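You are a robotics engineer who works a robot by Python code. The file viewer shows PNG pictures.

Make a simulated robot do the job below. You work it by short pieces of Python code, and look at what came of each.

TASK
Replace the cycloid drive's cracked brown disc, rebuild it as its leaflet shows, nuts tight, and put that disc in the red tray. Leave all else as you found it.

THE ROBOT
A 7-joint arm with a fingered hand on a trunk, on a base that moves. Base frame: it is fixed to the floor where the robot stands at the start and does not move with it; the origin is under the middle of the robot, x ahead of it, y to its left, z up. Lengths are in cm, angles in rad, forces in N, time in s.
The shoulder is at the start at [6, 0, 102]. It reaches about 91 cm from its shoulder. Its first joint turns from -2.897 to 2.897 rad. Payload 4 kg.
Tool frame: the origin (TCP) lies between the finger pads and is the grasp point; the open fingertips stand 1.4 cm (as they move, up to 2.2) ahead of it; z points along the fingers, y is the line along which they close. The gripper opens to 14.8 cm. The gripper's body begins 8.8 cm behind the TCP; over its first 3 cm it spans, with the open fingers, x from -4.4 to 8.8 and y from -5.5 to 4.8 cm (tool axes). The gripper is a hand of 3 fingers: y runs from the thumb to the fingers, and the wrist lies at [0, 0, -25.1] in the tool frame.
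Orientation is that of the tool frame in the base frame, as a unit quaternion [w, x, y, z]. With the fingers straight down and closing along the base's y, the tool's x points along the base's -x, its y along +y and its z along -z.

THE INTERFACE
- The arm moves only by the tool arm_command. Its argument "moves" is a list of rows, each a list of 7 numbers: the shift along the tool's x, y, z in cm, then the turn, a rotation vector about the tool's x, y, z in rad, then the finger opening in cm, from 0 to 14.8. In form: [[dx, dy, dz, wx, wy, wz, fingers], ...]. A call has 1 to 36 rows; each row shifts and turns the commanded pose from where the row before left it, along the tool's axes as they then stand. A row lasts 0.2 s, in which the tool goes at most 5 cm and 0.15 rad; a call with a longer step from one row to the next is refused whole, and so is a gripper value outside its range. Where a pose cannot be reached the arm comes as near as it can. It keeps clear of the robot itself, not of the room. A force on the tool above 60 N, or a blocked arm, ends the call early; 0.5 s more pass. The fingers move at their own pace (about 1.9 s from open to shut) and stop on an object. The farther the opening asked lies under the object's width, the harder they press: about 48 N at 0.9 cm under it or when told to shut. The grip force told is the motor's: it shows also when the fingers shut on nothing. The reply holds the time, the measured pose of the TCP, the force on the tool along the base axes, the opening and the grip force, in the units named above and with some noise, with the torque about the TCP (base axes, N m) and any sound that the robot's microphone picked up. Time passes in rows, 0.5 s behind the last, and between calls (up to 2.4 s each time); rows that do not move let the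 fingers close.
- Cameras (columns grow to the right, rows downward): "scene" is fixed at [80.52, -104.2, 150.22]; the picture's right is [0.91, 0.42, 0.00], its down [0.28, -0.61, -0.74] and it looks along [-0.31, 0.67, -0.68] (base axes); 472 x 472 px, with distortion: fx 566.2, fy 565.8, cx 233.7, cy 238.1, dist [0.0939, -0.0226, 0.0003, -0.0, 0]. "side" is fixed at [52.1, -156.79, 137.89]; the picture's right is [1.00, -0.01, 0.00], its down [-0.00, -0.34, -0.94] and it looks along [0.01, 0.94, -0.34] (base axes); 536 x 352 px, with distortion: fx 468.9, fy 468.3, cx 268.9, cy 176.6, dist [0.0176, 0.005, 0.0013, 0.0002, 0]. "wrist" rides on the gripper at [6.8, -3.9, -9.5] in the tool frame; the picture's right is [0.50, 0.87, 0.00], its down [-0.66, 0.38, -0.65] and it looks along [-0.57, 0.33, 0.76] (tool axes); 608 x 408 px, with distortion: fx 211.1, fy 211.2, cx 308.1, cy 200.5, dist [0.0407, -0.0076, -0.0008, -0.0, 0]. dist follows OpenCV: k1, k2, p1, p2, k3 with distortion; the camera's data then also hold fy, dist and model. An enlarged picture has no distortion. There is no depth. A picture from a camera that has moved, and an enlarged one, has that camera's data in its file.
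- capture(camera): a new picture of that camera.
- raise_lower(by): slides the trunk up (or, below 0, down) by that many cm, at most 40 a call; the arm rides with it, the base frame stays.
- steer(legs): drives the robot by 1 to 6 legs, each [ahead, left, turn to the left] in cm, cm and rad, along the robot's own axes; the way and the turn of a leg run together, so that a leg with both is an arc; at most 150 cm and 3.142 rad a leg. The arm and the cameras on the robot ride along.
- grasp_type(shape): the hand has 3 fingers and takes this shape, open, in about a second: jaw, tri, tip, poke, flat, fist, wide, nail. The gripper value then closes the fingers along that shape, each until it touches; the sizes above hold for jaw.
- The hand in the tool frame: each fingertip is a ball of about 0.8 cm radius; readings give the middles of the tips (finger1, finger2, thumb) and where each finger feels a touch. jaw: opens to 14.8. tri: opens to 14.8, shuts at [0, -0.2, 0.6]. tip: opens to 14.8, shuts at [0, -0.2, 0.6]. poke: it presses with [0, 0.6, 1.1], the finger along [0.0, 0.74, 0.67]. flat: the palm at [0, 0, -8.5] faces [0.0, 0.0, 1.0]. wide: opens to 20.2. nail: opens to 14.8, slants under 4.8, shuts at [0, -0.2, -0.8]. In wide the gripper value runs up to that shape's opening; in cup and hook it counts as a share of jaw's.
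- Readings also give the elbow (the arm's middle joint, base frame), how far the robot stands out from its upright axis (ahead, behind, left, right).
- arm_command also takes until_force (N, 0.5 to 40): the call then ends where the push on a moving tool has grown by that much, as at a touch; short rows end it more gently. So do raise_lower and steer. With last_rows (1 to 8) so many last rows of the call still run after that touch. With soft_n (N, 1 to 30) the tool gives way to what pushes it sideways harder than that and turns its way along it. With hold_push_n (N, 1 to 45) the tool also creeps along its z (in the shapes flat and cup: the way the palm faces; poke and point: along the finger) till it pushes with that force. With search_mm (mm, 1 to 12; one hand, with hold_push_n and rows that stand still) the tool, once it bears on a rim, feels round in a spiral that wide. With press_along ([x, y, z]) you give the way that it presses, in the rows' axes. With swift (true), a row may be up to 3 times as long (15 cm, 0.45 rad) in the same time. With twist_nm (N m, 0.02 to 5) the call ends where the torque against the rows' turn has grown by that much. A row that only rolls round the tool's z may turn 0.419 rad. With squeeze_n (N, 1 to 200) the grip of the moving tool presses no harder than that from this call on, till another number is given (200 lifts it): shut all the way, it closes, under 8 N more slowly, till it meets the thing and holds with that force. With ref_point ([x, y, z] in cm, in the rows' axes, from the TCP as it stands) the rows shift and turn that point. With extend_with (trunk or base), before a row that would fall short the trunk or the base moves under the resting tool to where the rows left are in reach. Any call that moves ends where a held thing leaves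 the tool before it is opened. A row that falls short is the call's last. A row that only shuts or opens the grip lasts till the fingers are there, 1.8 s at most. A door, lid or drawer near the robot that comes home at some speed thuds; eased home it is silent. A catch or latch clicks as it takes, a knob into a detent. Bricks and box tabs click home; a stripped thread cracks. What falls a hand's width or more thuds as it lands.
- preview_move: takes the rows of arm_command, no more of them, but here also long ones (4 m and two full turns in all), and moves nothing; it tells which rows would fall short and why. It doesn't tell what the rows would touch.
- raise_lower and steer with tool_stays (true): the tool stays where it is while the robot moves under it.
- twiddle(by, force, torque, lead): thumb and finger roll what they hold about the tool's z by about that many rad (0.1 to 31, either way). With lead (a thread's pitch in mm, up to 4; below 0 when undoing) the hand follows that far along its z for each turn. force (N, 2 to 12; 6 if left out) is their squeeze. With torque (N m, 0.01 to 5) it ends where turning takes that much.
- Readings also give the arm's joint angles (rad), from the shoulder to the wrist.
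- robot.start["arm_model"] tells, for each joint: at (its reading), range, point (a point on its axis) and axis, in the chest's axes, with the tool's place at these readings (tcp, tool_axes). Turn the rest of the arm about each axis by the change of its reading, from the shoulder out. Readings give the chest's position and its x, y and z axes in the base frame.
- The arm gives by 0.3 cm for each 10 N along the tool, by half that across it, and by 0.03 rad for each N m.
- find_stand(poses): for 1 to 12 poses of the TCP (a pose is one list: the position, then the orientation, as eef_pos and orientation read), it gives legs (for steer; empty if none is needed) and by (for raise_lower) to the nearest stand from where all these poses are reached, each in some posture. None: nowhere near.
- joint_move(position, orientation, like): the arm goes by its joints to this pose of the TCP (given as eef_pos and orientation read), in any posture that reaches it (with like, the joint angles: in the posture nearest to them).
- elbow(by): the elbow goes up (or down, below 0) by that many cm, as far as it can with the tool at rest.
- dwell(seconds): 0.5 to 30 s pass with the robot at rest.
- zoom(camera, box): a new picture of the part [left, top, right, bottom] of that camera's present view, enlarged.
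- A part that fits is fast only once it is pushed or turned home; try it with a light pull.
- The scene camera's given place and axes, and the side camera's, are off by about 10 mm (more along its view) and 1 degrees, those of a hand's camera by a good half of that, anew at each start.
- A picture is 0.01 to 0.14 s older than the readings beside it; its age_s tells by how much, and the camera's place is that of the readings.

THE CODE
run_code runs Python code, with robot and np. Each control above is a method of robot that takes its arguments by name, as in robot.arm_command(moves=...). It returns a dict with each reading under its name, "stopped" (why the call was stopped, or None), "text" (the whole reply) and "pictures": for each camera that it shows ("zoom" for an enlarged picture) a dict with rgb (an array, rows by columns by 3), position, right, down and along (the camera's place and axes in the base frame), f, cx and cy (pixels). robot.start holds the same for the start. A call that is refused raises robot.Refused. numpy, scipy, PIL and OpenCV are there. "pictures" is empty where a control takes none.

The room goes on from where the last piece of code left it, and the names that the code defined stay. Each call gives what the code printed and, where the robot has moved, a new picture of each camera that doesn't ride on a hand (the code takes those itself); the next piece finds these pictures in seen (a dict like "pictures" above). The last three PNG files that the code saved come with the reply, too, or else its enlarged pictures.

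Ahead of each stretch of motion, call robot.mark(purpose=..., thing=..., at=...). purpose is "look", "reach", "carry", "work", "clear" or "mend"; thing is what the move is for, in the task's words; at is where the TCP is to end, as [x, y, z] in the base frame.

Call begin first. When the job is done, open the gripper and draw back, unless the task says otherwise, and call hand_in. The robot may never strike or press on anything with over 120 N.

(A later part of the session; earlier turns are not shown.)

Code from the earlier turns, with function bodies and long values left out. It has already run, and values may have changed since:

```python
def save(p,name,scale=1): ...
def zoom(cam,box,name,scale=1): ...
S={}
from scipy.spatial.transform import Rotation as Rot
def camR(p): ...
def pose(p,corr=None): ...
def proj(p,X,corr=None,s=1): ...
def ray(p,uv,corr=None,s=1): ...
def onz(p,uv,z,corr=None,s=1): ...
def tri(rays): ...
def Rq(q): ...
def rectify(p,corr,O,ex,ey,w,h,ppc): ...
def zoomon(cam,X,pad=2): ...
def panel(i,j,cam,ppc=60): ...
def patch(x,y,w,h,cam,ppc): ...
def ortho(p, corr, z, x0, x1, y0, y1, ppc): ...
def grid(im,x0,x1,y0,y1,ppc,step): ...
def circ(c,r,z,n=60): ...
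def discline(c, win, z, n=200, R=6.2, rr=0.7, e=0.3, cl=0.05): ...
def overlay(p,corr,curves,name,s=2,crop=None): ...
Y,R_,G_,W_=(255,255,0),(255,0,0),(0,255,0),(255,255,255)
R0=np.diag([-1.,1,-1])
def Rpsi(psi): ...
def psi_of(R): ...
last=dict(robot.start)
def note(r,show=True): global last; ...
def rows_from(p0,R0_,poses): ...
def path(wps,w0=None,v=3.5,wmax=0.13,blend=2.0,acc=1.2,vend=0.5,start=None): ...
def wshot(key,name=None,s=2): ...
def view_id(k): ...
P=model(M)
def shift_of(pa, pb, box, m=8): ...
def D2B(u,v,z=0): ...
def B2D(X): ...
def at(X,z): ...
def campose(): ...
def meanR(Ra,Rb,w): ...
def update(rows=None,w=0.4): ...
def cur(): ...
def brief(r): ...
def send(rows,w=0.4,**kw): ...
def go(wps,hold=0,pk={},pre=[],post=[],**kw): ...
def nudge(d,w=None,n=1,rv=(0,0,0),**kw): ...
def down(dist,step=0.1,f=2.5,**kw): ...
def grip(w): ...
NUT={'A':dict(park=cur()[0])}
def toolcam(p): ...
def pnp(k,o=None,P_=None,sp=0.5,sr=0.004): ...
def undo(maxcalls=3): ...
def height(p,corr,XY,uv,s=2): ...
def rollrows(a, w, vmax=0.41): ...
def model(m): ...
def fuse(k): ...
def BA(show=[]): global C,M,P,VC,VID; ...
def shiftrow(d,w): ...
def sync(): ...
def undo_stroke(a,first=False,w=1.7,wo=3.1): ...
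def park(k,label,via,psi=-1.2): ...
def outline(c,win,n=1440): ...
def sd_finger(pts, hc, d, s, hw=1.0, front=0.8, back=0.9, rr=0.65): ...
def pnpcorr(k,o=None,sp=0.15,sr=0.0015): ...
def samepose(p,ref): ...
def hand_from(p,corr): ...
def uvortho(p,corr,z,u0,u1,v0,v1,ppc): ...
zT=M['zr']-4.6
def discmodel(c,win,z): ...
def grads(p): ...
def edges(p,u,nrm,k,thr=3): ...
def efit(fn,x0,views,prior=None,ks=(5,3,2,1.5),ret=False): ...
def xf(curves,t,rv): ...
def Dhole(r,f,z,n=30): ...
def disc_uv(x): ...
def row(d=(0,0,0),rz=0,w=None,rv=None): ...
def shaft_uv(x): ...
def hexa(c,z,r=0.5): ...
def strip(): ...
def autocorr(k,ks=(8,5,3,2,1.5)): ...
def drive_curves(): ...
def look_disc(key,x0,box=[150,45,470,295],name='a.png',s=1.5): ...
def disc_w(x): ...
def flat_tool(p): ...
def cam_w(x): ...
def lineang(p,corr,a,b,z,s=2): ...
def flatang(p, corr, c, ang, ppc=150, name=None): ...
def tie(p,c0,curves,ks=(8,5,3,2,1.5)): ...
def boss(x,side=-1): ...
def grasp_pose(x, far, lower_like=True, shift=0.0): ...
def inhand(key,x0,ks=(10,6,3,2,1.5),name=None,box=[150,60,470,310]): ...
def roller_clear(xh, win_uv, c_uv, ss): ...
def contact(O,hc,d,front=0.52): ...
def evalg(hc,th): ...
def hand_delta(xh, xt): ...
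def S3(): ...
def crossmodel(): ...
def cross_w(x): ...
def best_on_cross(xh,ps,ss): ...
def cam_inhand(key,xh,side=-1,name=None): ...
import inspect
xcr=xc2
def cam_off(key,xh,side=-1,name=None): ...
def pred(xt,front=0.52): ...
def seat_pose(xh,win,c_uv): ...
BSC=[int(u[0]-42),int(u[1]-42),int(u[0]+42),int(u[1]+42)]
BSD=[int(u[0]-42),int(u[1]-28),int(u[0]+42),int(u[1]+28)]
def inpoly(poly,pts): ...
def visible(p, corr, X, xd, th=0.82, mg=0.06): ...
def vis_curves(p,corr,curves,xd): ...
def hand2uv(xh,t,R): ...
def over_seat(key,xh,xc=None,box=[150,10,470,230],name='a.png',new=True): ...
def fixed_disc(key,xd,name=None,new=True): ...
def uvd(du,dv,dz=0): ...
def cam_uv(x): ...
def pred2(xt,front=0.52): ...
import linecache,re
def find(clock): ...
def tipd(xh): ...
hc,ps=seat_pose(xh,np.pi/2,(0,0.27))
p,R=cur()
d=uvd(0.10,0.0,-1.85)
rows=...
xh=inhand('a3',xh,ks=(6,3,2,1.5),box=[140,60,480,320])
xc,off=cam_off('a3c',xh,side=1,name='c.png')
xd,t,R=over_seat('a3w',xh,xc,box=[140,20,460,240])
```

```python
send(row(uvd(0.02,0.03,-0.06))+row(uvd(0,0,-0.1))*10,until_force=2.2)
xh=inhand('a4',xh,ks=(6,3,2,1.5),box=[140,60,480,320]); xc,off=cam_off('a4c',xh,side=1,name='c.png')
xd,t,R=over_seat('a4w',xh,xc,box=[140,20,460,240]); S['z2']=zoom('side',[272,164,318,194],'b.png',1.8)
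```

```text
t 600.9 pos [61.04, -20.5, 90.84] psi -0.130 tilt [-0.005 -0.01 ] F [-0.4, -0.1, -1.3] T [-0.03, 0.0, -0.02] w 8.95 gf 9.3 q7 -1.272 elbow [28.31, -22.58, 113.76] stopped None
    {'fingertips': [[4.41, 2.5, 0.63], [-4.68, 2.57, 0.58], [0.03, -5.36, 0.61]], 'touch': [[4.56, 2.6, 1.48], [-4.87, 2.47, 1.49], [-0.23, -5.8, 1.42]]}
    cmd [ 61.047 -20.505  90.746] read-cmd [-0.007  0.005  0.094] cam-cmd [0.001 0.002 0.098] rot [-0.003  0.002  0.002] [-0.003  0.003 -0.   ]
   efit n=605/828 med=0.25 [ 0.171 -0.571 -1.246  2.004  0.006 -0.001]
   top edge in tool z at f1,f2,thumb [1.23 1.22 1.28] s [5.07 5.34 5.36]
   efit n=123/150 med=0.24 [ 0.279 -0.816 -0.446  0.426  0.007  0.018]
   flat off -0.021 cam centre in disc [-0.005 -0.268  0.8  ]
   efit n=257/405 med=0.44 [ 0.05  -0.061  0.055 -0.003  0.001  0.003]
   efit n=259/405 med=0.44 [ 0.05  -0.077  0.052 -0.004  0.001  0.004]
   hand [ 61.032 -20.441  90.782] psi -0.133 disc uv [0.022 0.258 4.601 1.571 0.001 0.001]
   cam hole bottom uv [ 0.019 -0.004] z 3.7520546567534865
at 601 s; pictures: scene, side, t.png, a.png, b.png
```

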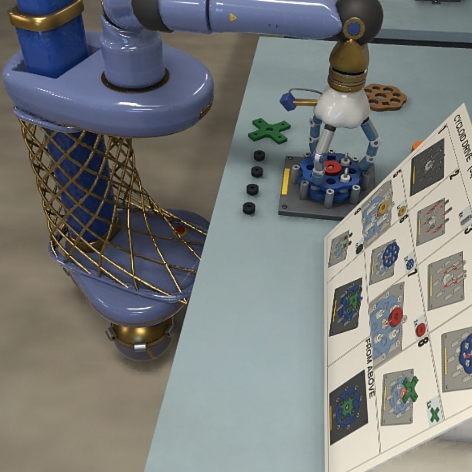

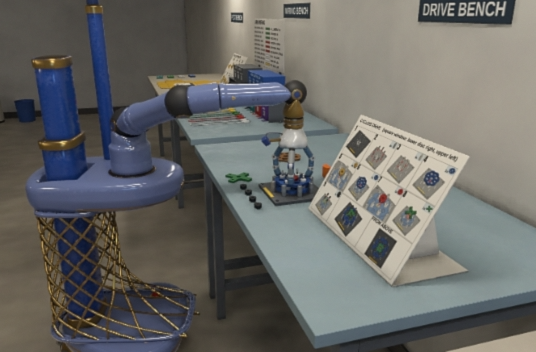

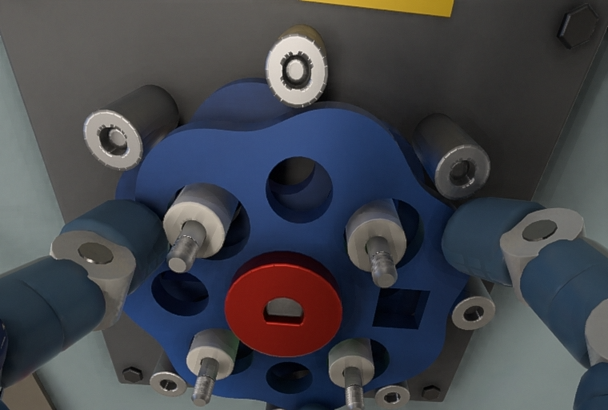

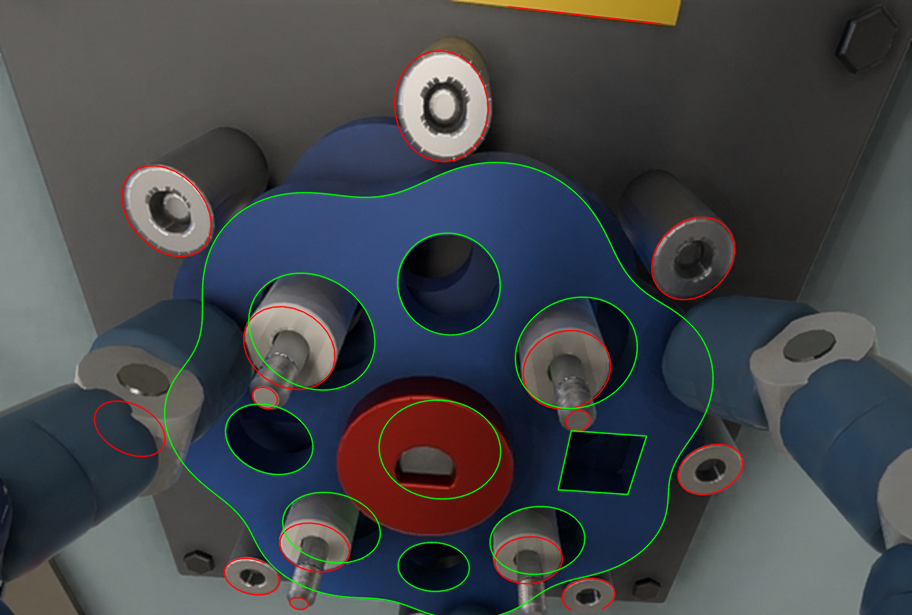

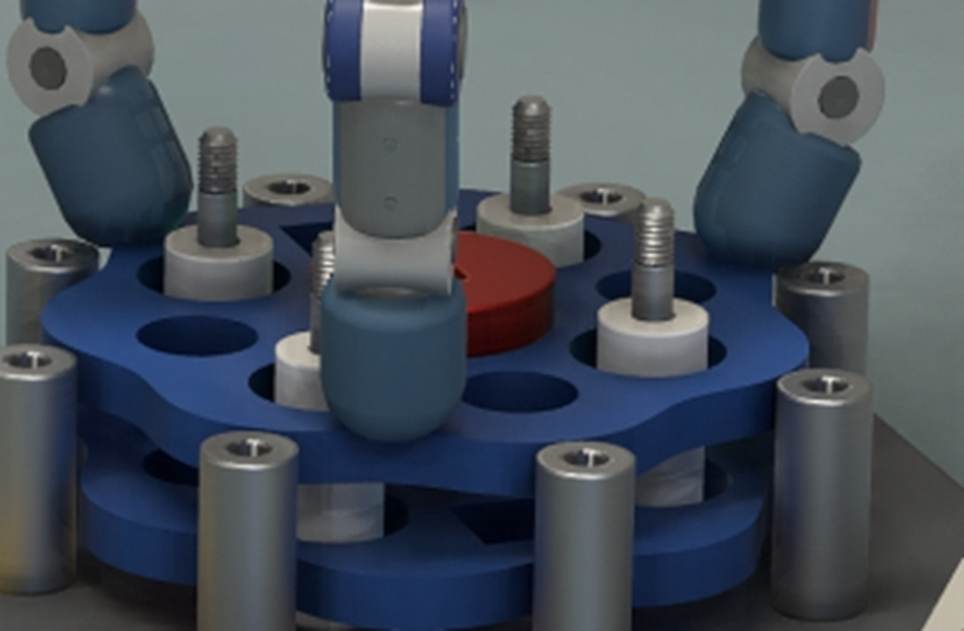

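```python
robot.mark(purpose='clear',thing='upper disc with red cam',at=[61.0,-20.5,94.0])
send(row((0,0,-0.08))+grip(9.6)+row((0,0,0.4),w=9.6)+row((0,0,0.8),w=9.6)+row((0,0,1.1),w=9.6)+row((0,0,0.8),w=9.6))
x,cor,t,R=look_disc('b1',[0,0.3,4.43,np.pi/2,0,0],box=[160,20,450,240],name='a.png')
xy=efit(cam_uv,[0,0,5.25,0],[(S['b1'],cor)],prior=[0.03,0.03,1,0.01])
S['z2']=zoom('side',[272,164,318,194],'b.png',1.8)
u=proj(seen['scene'],np.array([xcr[:3]]),C[0])[0]; S['crs']=zoom('scene',[int(u[0]-36),int(u[1]-30),int(u[0]+36),int(u[1]+42)],'t.png',1.5)
u=proj(seen['side'],np.array([xcr[:3]]),C[1])[0]; S['crd']=zoom('side',[int(u[0]-24),int(u[1]-12),int(u[0]+24),int(u[1]+20)],'t.png',1.5)
overlay(S['crs'],C[0],[(c_,R_) for c_ in cross_w(xcr)],'c.png',1.5)
```

```text
t 603.2 pos [61.09, -20.4, 93.94] psi -0.130 tilt [-0.005 -0.01 ] F [1.1, 0.5, -0.5] T [0.01, -0.02, -0.01] w 9.63 gf 0.1 q7 -1.297 elbow [29.14, -21.56, 115.08] stopped None
    {'fingertips': [[4.75, 2.75, 0.55], [-4.8, 2.81, 0.63], [-0.05, -5.66, 0.6]]}
    cmd [ 61.046 -20.503  93.804] read-cmd [0.044 0.103 0.136] cam-cmd [ 0.073 -0.041  0.06 ] rot [-0.002  0.001  0.001] [-0.001 -0.     0.   ]
   efit n=342/522 med=0.34 [ 0.124 -0.207  0.093 -0.004  0.     0.003]
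   efit n=657/828 med=0.25 [ 0.01   0.23   4.404  1.573  0.001 -0.003]
   hand uv [0.102 0.919] z 93.73 tilt [-0.    -0.006] psi -0.132
   efit n=133/150 med=0.35 [ 0.104 -0.01   5.125 -0.001]
at 603 s; pictures: scene, side, b.png, t.png, c.png
```

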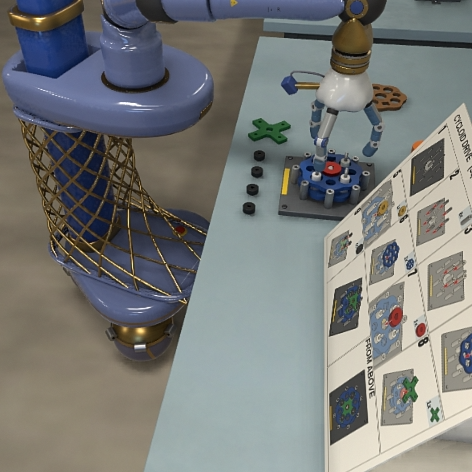

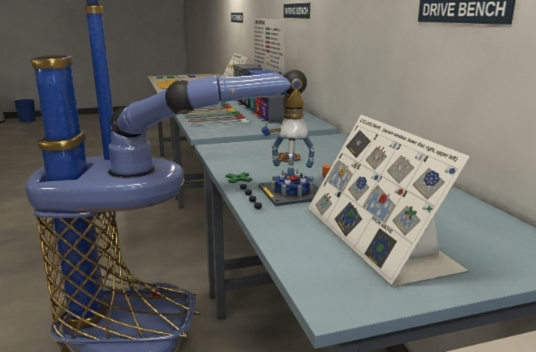

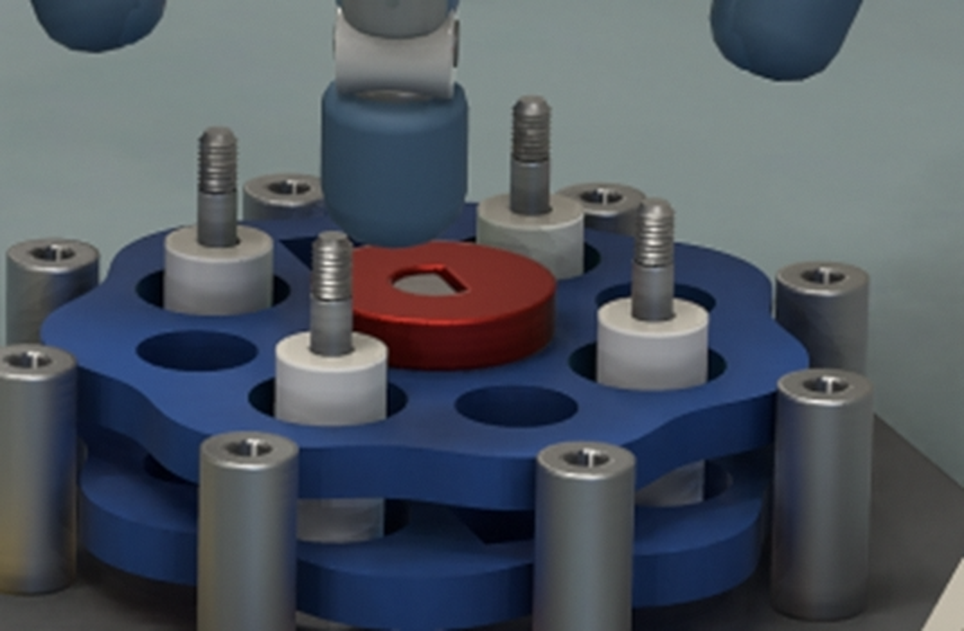

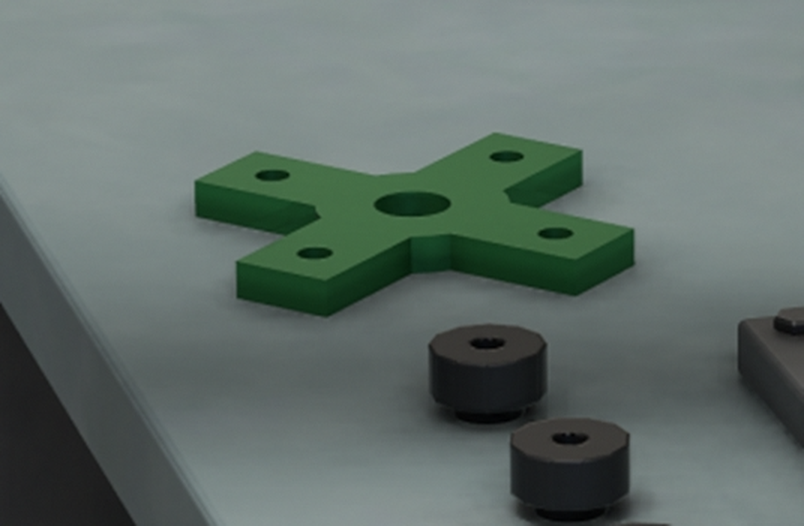

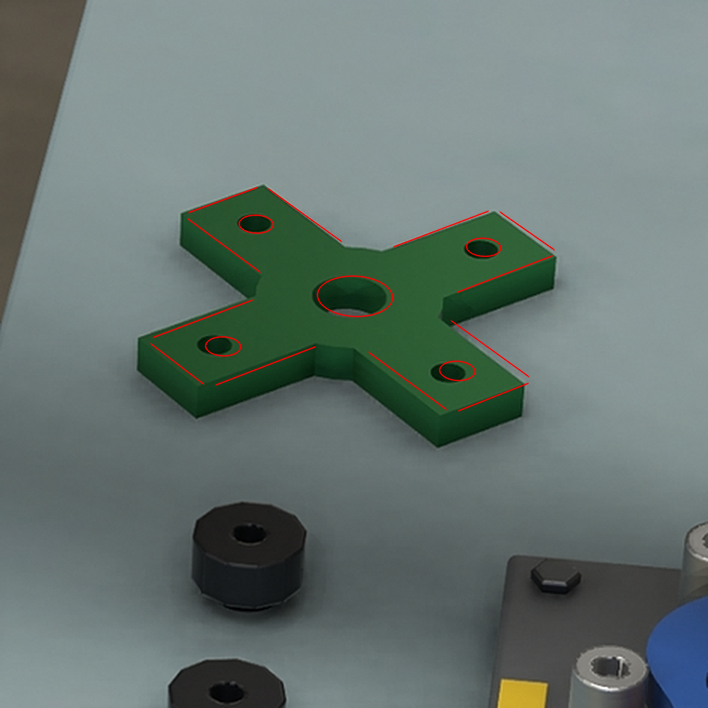

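```python
xcr=efit(cross_w,xcr,[(S['crs'],C[0]),(S['crd'],C[1])],ks=(10,6,3,2,1.5))
cw=cross_w([0,0,0,0]); print(len(cw)); 
for c_ in cw: print(np.round(c_[0],2),np.round(c_[-1],2),len(c_))
overlay(S['crs'],C[0],[(c_,R_) for c_ in cross_w(xcr)],'c.png',1.5)
```

```text
efit n=586/608 med=0.22 [43.85  -7.723 85.674  0.24 ]
17
[2.12 0.57 0.  ] [3.97 2.41 0.  ] 15
[3.98 2.67 0.  ] [2.67 3.98 0.  ] 12
[2.41 3.97 0.  ] [0.57 2.12 0.  ] 15
[2.84 2.47 0.  ] [2.84 2.47 0.  ] 24
[-0.57  2.12  0.  ] [-2.41  3.97  0.  ] 15
[-2.67  3.98  0.  ] [-3.98  2.67  0.  ] 12
[-3.97  2.41  0.  ] [-2.12  0.57  0.  ] 15
[-2.1   2.47  0.  ] [-2.1   2.47  0.  ] 24
[-2.12 -0.57  0.  ] [-3.97 -2.41  0.  ] 15
[-3.98 -2.67  0.  ] [-2.67 -3.98  0.  ] 12
[-2.41 -3.97  0.  ] [-0.57 -2.12  0.  ] 15
[-2.1  -2.47  0.  ] [-2.1  -2.47  0.  ] 24
[ 0.57 -2.12  0.  ] [ 2.41 -3.97  0.  ] 15
[ 2.67 -3.98  0.  ] [ 3.98 -2.67  0.  ] 12
[ 3.97 -2.41  0.  ] [ 2.12 -0.57  0.  ] 15
[ 2.84 -2.47  0.  ] [ 2.84 -2.47  0.  ] 24
[0.8 0.  0. ] [ 0.8 -0.   0. ] 40
at 603 s; pictures: c.png
```

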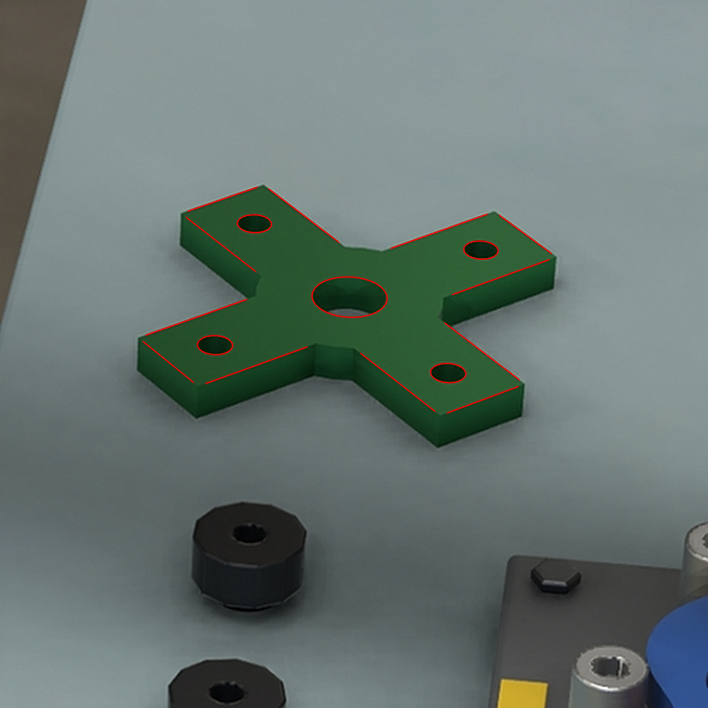

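```python
XC=(0,-1.65,0.0)
psc=xcr[3]; hc=xcr[:2]-Rot.from_rotvec([0,0,psc]).apply([XC[0],XC[1],0])[:2]
p,R=cur()
robot.mark(purpose='reach',thing='green cross',at=[float(hc[0]),float(hc[1]),86.88])
go([([p[0]-4,p[1]+3,94.3],-0.05,8.0),([hc[0]+2,hc[1]-1.5,92.0],psc,8.0),([hc[0],hc[1],89.5],psc,8.0),([hc[0],hc[1],87.9],psc,8.0)],pk=dict(v=3.0,acc=0.8,vend=0.3,blend=2.0))
def cross_inhand(key,x0,ks=(10,6,3,2,1.5),name=None,box=[190,50,450,270],prior=None):
    S[key]=zoom('wrist',box,'t.png'); FT=flat_tool(S[key]); x=efit(cross_w,x0,[(FT,C[2])],ks=ks,prior=prior)
    if name: overlay(FT,C[2],[(c_,R_) for c_ in cross_w(x)],name,1.5)
    return x
xk=cross_inhand('c1',[0,-1.65,85.68-last['eef_pos'][2],0,0,0],ks=(14,10,6,3,2,1.5),name='a.png')
```

```text
t 606.1 pos [43.44, -6.09, 87.75] psi 0.239 tilt [-0.001  0.006] F [0.2, -0.6, -0.3] T [-0.02, -0.03, 0.02] w 7.97 gf 0.1 q7 -0.995 elbow [19.01, -27.33, 117.33] stopped None
    {'fingertips': [[4.25, 2.35, 0.7], [-4.07, 2.47, 0.57], [0.0, -4.77, 0.61]]}
    cmd [43.457 -6.121 87.9  ] read-cmd [-0.017  0.031 -0.15 ] cam-cmd [ 0.079 -0.065 -0.107] rot [ 0.006  0.001 -0.002] [ 0.008 -0.002 -0.002]
   efit n=269/304 med=0.21 [ 0.009 -1.826 -2.101  0.    -0.006  0.001]
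at 606 s; pictures: scene, side, t.png, a.png
```

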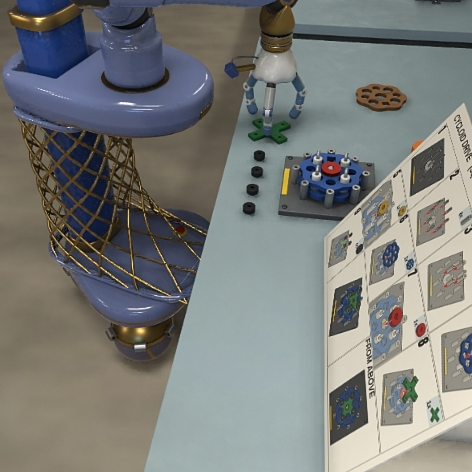

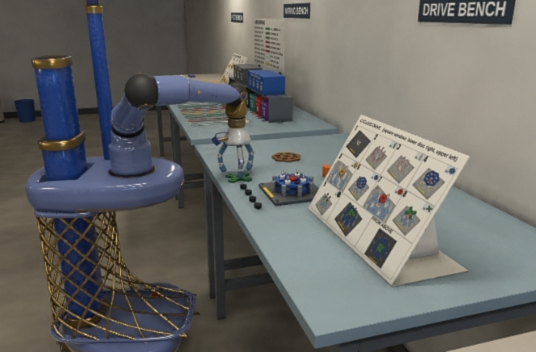

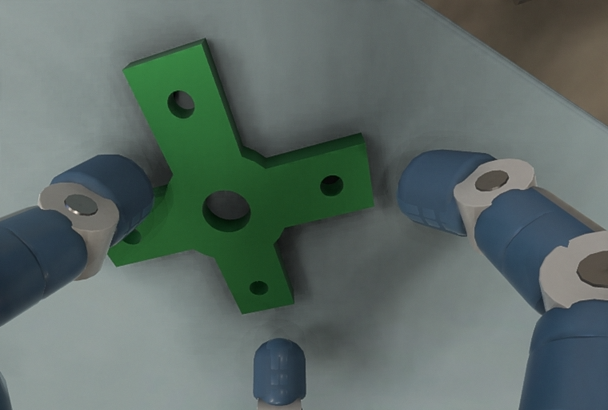

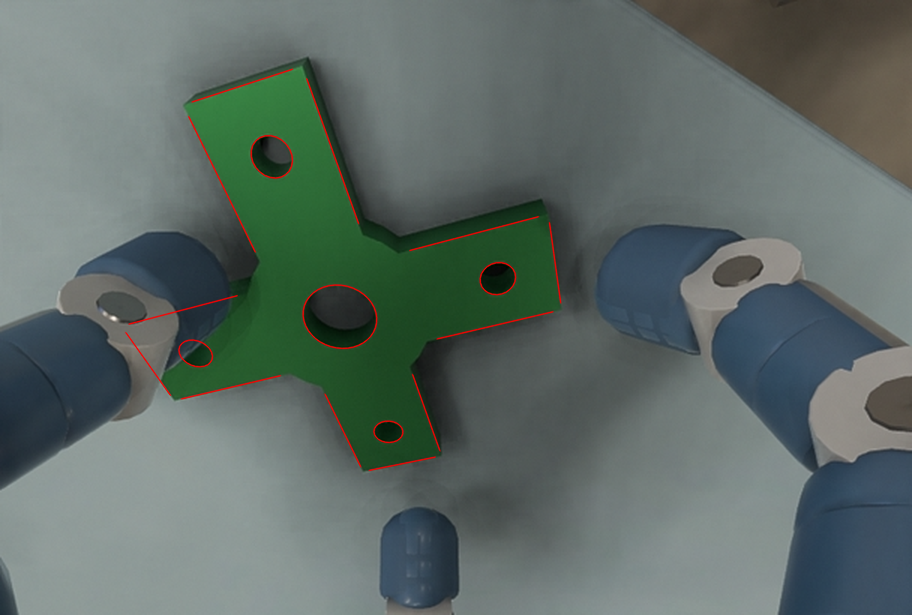

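```python
d,dps=hand_delta(xk,XC); Rf=cur()[1]@R0.T; rv=Rf@np.array([xk[4],xk[5],0])*0.7+[0,0,dps]
send(row(d*0.6+[0,0,-0.45],rv=rv*0.6)+row(d*0.4+[0,0,-0.32],rv=rv*0.4)+row((0,0,-0.15)))
xk=cross_inhand('c2',[0,-1.65,-1.18,0,0,0])
dz=xk[2]+1.18; print('dz',dz)
send((row((0,0,dz)) if abs(dz)>0.05 else [])+grip(4.6)*5,squeeze_n=6)
xk=cross_inhand('c3',[*xk[:2],-1.18,xk[3],0,0],name='a.png')
```

```text
t 607.0 pos [43.46, -6.25, 87.07] psi 0.241 tilt [ 0.002 -0.004] F [-0.2, 0.7, 0.3] T [0.0, 0.0, 0.03] w 7.97 gf 0.1 q7 -0.986 elbow [19.15, -27.31, 117.21] stopped None
    {'fingertips': [[4.25, 2.35, 0.7], [-4.07, 2.47, 0.57], [0.0, -4.77, 0.61]]}
    cmd [43.52  -6.297 86.929] read-cmd [-0.06   0.047  0.141] cam-cmd [ 0.113 -0.081  0.138] rot [-0.002 -0.002  0.001] [ 0.    -0.003 -0.001]
   efit n=285/304 med=0.21 [ 0.049 -1.632 -1.261  0.     0.002  0.002]
dz -0.08062120590013655
t 608.6 pos [43.46, -6.14, 87.12] psi 0.241 tilt [0.004 0.   ] F [-0.23, 1.43, 5.24] T [0.08, -0.01, -0.01] w 5.76 gf 5.8 q7 -0.988 elbow [19.15, -27.31, 117.21] stopped None
    {'fingertips': [[3.26, 1.84, 0.58], [-3.26, 1.78, 0.61], [0.06, -3.65, 0.6]], 'touch': [[3.33, 1.69, 1.32], [-3.33, 1.54, 1.36], [-0.13, -3.82, 1.39]]}
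    cmd [43.531 -6.304 86.904] read-cmd [-0.071  0.164  0.216] cam-cmd [0.031 0.085 0.282] rot [ 0.002 -0.002  0.001] [ 0.003 -0.002  0.001]
   efit n=222/304 med=0.20 [ 0.024 -1.713 -1.329  0.007  0.005  0.004]
at 609 s; pictures: scene, side, t.png, a.png
```

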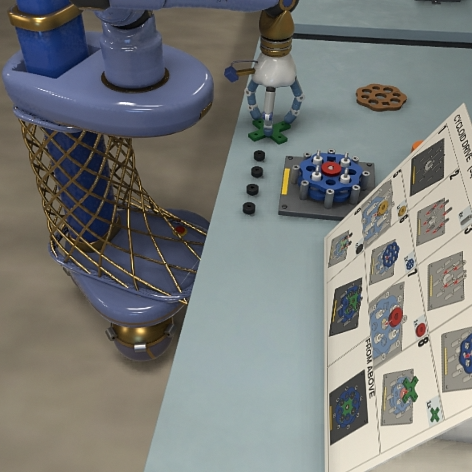

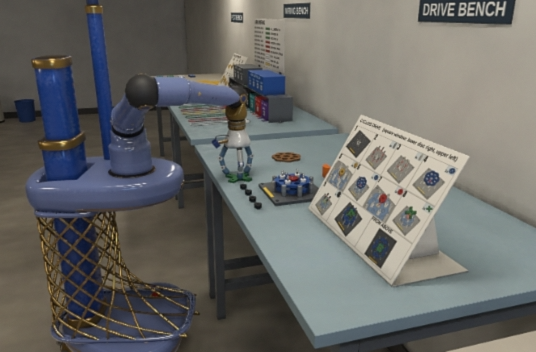

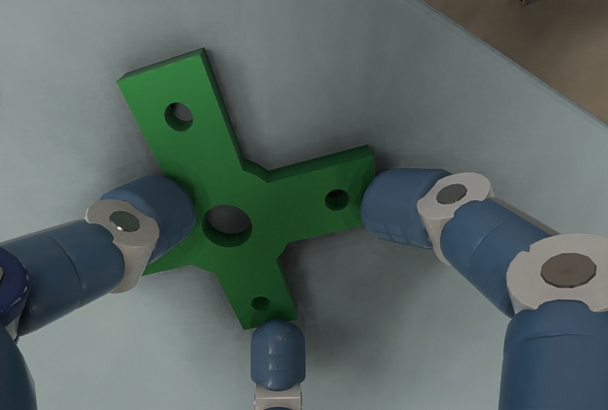

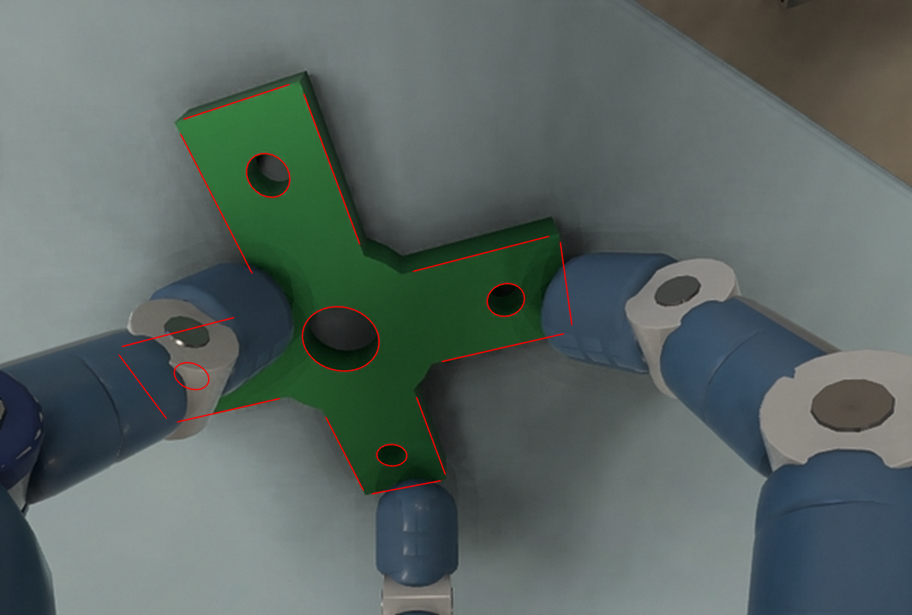

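```python
robot.mark(purpose='carry',thing='green cross',at=[43.5,-6.2,87.9])
send(row((0,0,0.08))*4+row((0,0,0.15))*4+row()*2)
xk=cross_inhand('c4',[*xk[:2],-1.45,xk[3],0,0],ks=(14,10,6,3,2,1.5),name='a.png')
u=proj(seen['side'],np.array([xcr[:3]]),C[1])[0]; S['crd']=zoom('side',[int(u[0]-24),int(u[1]-18),int(u[0]+24),int(u[1]+14)],'b.png',1.5)
```

```text
t 610.7 pos [43.37, -6.4, 87.79] psi 0.241 tilt [ 0.004 -0.002] F [-0.2, 0.13, -0.76] T [0.02, 0.0, 0.02] w 5.74 gf 6.3 q7 -0.997 elbow [18.78, -27.12, 117.64] stopped None
    {'fingertips': [[3.26, 1.84, 0.58], [-3.26, 1.78, 0.61], [0.06, -3.65, 0.6]], 'touch': [[3.31, 1.52, 1.59], [-3.38, 1.4, 1.49], [-0.03, -3.78, 1.37]]}
    cmd [43.523 -6.254 87.924] read-cmd [-0.153 -0.146 -0.134] cam-cmd [-0.006  0.    -0.122] rot [-0.001 -0.002  0.001] [-0.001 -0.003  0.   ]
   efit n=215/304 med=0.20 [ 0.016 -1.746 -1.341  0.009 -0.002  0.002]
at 611 s; pictures: scene, side, t.png, a.png, b.png
```

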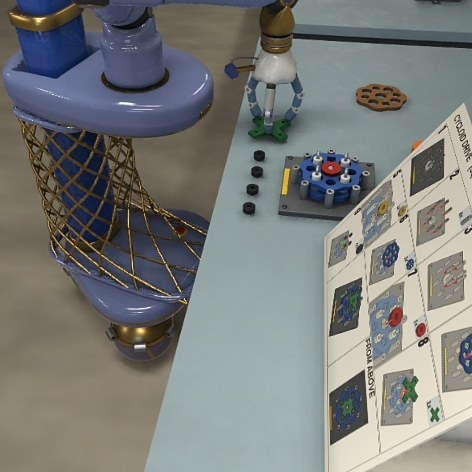

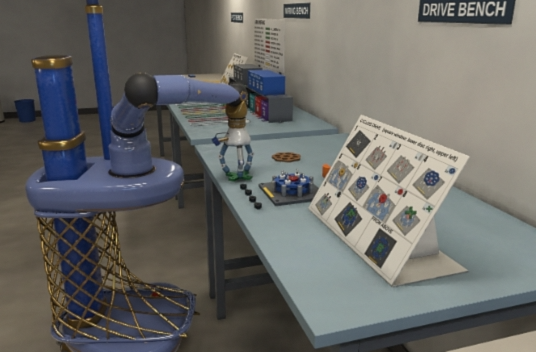

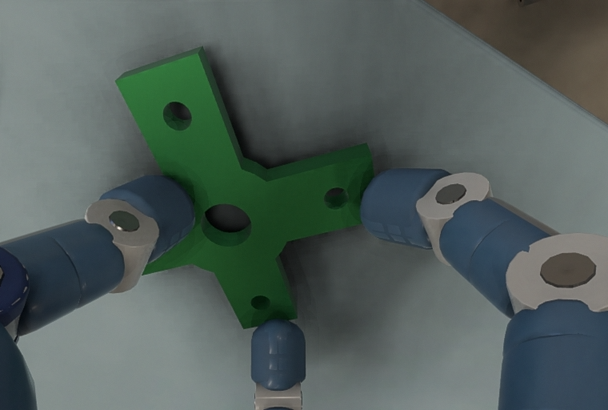

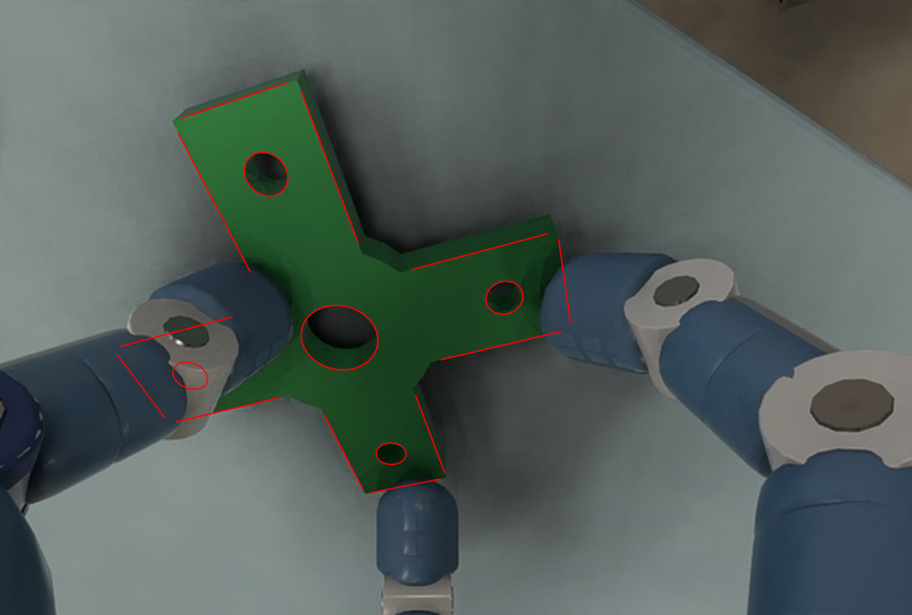

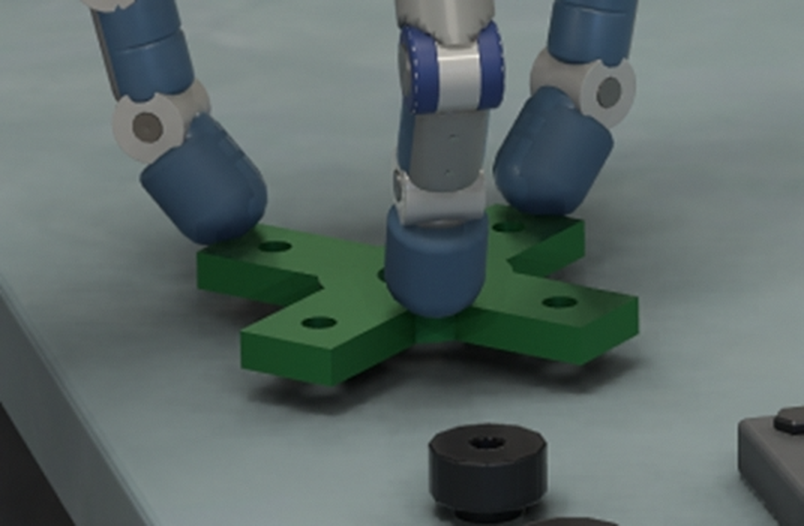

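```python
hc,ps=seat_pose(xk,0.0,(0,0)); print(hc,ps)
p,R=cur()
robot.mark(purpose='carry',thing='green cross',at=[float(hc[0]),float(hc[1]),92.4])
go([([p[0]+1.0,p[1]-0.8,92.5],psi_of(R),4.6),([p[0]+5,p[1]-4,95.0],psi_of(R),4.6),([hc[0],hc[1],94.9],ps,4.6),([hc[0],hc[1],94.3],ps,4.6)],pk=dict(v=1.8,acc=0.4,vend=0.2,blend=2.0))
xk=cross_inhand('c5',xk,ks=(8,5,3,2,1.5))
def cross_uv(x): return cross_w([*D2B(x[0],x[1],zT+x[2]),M['yaw']+x[3],x[4],x[5]])
def cross_seat(key,xk,name='a.png'):
    S[key]=zoom('wrist',[150,30,470,270],'t.png'); cor=autocorr(key); t,R=hand_from(S[key],cor); xd=hand2uv(xk,t,R); print('   hand',t,'cross uv',xd)
    overlay(S[key],cor,[(c_,G_) for c_ in cross_uv(xd)]+[(c_,R_) for c_ in drive_curves()],name,1.5)
    S[key+'s']=zoom('scene',BSC,'t.png'); S[key+'d']=zoom('side',BSD,'t.png')
    vs=[(S[key+'s'],tie(S[key+'s'],C[0],drive_curves(),ks=(4,3,2,1.5))),(S[key+'d'],tie(S[key+'d'],C[1],drive_curves(),ks=(4,3,2,1.5)))]
    x=efit(cross_uv,xd,vs,prior=[1,1,1,0.1,0.003,0.003],ks=(6,4,3,2,1.5))
    overlay(vs[0][0],vs[0][1],[(c_,G_) for c_ in cross_uv(x)]+[(c_,R_) for c_ in drive_curves()],'b.png',1.5); return xd,x
xd,xf_=cross_seat('c5w',xk)
```

```text
[ 60.663 -19.62    0.   ] 0.28935468820439847
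t 615.1 pos [60.67, -19.48, 94.24] psi 0.287 tilt [-0.002 -0.002] F [0.5, -0.9, -0.2] T [0.02, 0.0, 0.0] w 5.74 gf 5.7 q7 -1.672 elbow [28.52, -22.0, 114.57] stopped None
    {'fingertips': [[3.26, 1.84, 0.58], [-3.26, 1.78, 0.61], [0.06, -3.65, 0.6]], 'touch': [[3.41, 1.44, 1.48], [-3.36, 1.43, 1.5], [-0.01, -3.77, 1.42]]}
    cmd [ 60.663 -19.62   94.3  ] read-cmd [ 0.007  0.14  -0.06 ] cam-cmd [ 0.096  0.013 -0.116] rot [-0.002  0.002 -0.002] [-0.002 -0.001 -0.002]
   efit n=221/304 med=0.24 [ 0.016 -1.769 -1.358  0.011 -0.001  0.001]
   efit n=201/522 med=0.24 [ 0.097 -0.125 -0.035 -0.003 -0.007 -0.   ]
   hand [ 60.645 -19.605  94.181] cross uv [-0.019 -0.009  7.893 -0.005 -0.005 -0.005]
   efit n=257/522 med=0.45 [ 0.024 -0.03   0.196]
   efit n=255/522 med=0.43 [0.001 0.024 0.015]
   efit n=451/608 med=0.20 [ 0.012  0.029  7.866 -0.002 -0.003  0.   ]
at 615 s; pictures: scene, side, a.png, t.png, b.png
```

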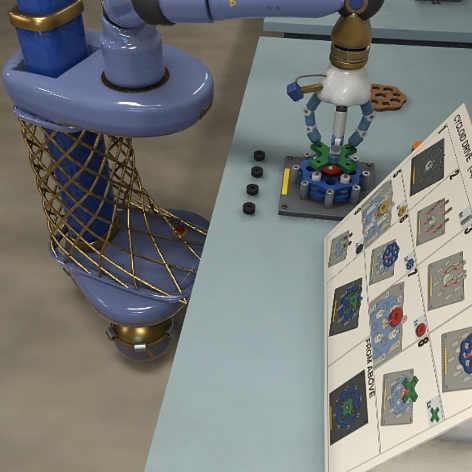

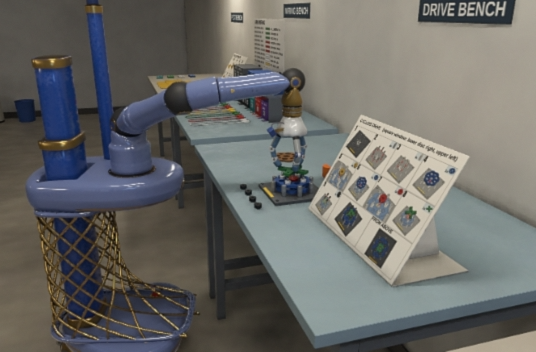

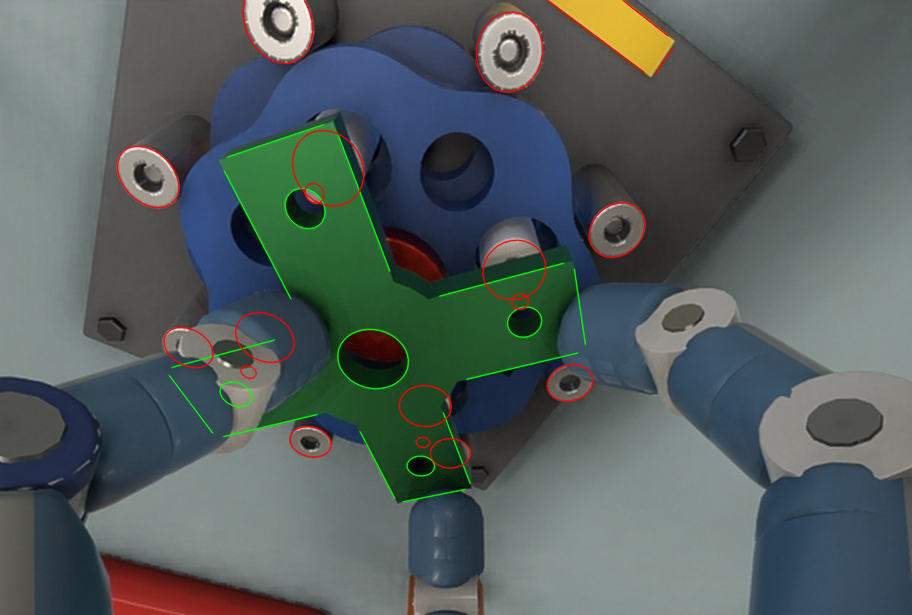

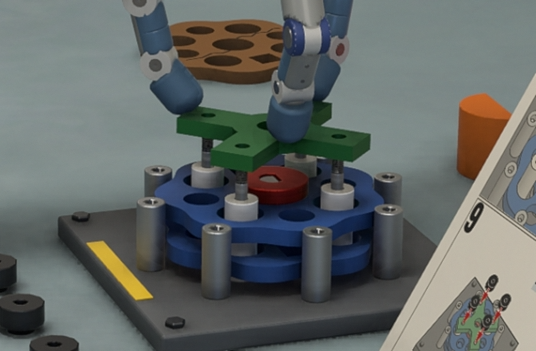

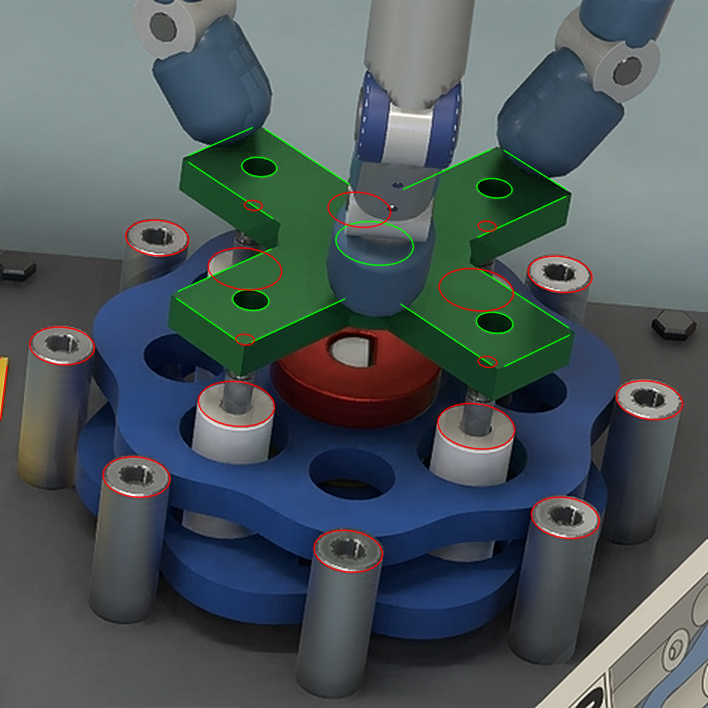

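```python
robot.mark(purpose='work',thing='green cross',at=[60.65,-19.6,92.35])
send(row((0,0,-0.1),rz=0.002)+row((0,0,-0.12))*16,until_force=2.2)
xk=cross_inhand('c6',xk,ks=(8,5,3,2,1.5)); xd,xf_=cross_seat('c6w',xk)
```

```text
t 619.2 pos [60.66, -19.57, 92.32] psi 0.293 tilt [0. 0.] F [-0.1, 0.4, 0.9] T [0.02, -0.01, -0.03] w 5.73 gf 5.9 q7 -1.667 elbow [28.66, -22.84, 113.79] stopped stopped in row 17: the force on the tool changed by as much as was asked; the commanded pose now lies on the row's line, as far along as the tool got
    {'fingertips': [[3.26, 1.84, 0.58], [-3.26, 1.78, 0.61], [0.06, -3.65, 0.6]], 'touch': [[3.42, 1.43, 1.5], [-3.29, 1.41, 1.49], [-0.1, -3.95, 1.44]]}
    cam tcp [ 60.821 -19.631  92.419]
   efit n=195/304 med=0.25 [ 0.01  -1.773 -1.347  0.009 -0.007 -0.   ]
   efit n=249/522 med=0.41 [ 0.042 -0.102  0.013 -0.003 -0.002  0.   ]
   hand [ 60.696 -19.622  92.313] cross uv [ 0.033 -0.039  6.029  0.002 -0.006 -0.005]
   efit n=249/522 med=0.49 [ 0.095 -0.051  0.62 ]
   efit n=282/522 med=0.43 [-0.006  0.045  0.01 ]
   efit n=372/608 med=0.23 [ 0.04  -0.001  5.999  0.004 -0.001 -0.004]
at 619 s; pictures: scene, side, a.png, t.png, b.png
```

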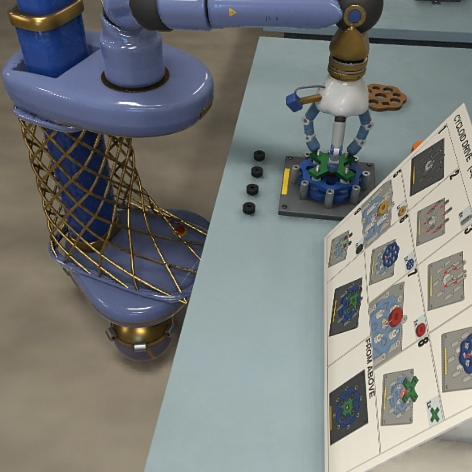

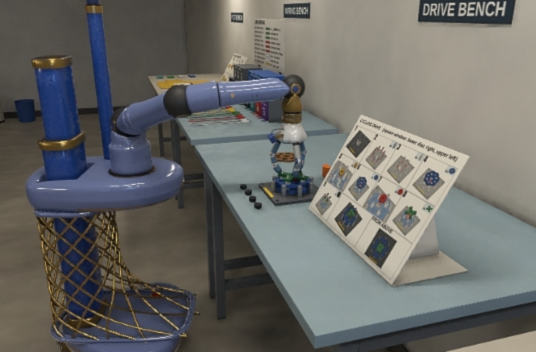

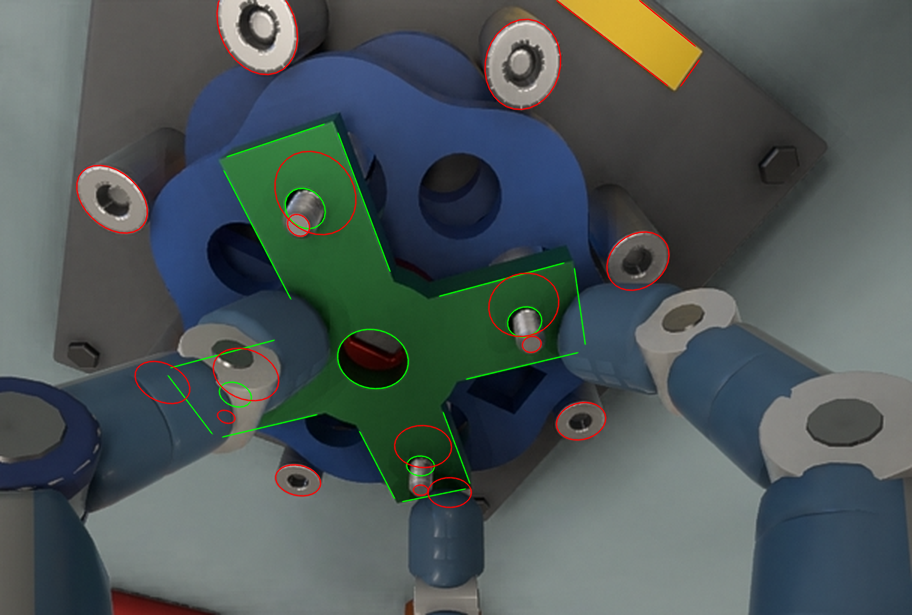

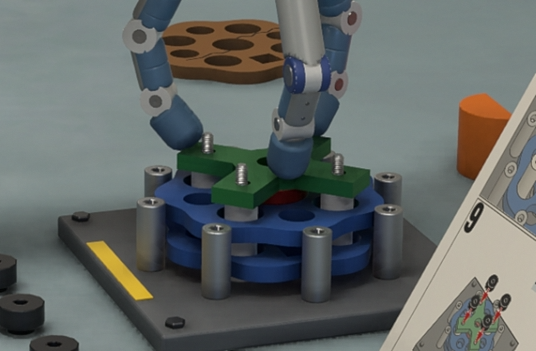

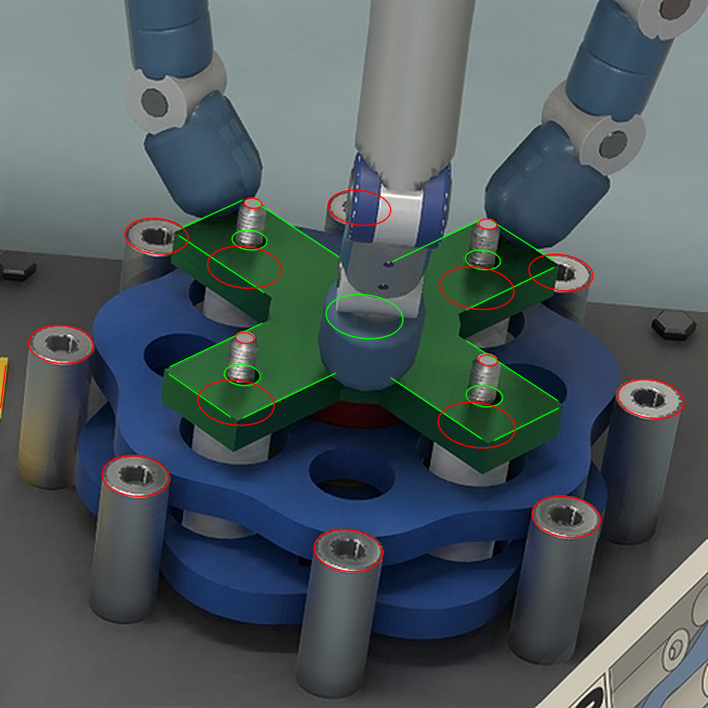

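```python
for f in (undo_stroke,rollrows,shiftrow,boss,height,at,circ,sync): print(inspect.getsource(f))
print(NUT); print({k:P[k] for k in 'ABCD'})
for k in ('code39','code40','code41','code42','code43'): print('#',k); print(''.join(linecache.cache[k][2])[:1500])
u=proj(seen['scene'],np.array([[48.2,-25.5,86]]),C[0])[0]; S['ns']=zoom('scene',[int(u[0]-38),int(u[1]-38),int(u[0]+38),int(u[1]+38)],'a.png',1.8)
u=proj(seen['side'],np.array([[48.2,-25.5,86]]),C[1])[0]; S['nd']=zoom('side',[int(u[0]-24),int(u[1]-16),int(u[0]+24),int(u[1]+16)],'b.png',1.5)
```

```text
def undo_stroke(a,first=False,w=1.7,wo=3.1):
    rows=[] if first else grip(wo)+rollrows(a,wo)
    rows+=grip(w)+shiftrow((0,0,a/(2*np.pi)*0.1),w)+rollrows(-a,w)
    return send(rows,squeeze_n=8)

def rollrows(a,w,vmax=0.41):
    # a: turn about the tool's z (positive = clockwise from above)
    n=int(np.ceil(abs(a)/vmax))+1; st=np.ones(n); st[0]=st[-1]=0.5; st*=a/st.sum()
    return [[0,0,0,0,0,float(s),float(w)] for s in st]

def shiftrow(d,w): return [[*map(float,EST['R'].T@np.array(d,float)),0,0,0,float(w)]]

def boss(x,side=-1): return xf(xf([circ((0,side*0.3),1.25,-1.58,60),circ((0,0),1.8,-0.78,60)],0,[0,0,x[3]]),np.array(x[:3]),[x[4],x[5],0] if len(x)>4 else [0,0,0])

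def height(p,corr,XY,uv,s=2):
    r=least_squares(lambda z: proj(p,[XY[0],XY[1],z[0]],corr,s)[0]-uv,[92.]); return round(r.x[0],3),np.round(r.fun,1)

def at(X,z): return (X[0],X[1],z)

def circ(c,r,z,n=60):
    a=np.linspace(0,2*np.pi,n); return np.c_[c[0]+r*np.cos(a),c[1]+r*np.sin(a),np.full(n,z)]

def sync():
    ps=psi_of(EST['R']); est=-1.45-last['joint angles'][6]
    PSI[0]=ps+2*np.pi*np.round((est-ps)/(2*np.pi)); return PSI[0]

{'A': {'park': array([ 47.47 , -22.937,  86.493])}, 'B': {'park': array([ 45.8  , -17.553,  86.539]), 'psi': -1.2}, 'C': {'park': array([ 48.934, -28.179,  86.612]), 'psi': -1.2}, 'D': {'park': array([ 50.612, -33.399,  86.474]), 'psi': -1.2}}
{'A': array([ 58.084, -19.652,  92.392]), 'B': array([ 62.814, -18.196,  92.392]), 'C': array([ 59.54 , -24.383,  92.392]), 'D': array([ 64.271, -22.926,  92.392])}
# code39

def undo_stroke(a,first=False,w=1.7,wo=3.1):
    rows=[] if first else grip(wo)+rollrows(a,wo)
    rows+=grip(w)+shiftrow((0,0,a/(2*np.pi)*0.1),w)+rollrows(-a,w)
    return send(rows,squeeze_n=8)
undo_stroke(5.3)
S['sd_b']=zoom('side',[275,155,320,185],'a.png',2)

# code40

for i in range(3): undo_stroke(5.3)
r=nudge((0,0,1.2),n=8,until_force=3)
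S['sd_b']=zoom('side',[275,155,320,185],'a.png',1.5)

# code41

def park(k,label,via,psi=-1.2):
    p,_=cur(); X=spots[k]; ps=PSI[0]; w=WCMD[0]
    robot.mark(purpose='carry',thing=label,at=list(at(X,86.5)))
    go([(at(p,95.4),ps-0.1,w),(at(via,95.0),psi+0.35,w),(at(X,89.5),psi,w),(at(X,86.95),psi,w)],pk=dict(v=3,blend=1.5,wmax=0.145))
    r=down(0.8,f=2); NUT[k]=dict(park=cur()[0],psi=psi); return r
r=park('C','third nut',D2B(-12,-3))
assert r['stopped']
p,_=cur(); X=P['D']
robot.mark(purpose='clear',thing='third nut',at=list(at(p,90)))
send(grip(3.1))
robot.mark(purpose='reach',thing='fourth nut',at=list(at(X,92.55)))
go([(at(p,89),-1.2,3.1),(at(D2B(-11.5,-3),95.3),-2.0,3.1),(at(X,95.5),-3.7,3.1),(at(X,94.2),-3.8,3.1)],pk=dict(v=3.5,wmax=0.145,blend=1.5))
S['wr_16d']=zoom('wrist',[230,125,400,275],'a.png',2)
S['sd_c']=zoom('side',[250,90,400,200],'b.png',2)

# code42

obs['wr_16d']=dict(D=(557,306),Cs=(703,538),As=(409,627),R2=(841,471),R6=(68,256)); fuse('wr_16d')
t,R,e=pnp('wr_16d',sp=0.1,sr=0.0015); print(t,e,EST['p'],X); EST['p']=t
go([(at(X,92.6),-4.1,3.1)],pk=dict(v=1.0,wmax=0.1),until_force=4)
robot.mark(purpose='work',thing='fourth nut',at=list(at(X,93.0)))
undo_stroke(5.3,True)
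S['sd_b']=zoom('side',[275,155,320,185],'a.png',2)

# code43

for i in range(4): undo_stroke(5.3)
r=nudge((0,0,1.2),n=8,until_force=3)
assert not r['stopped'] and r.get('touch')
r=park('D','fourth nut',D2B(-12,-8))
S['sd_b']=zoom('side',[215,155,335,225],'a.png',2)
at 619 s; pictures: a.png, b.png
```

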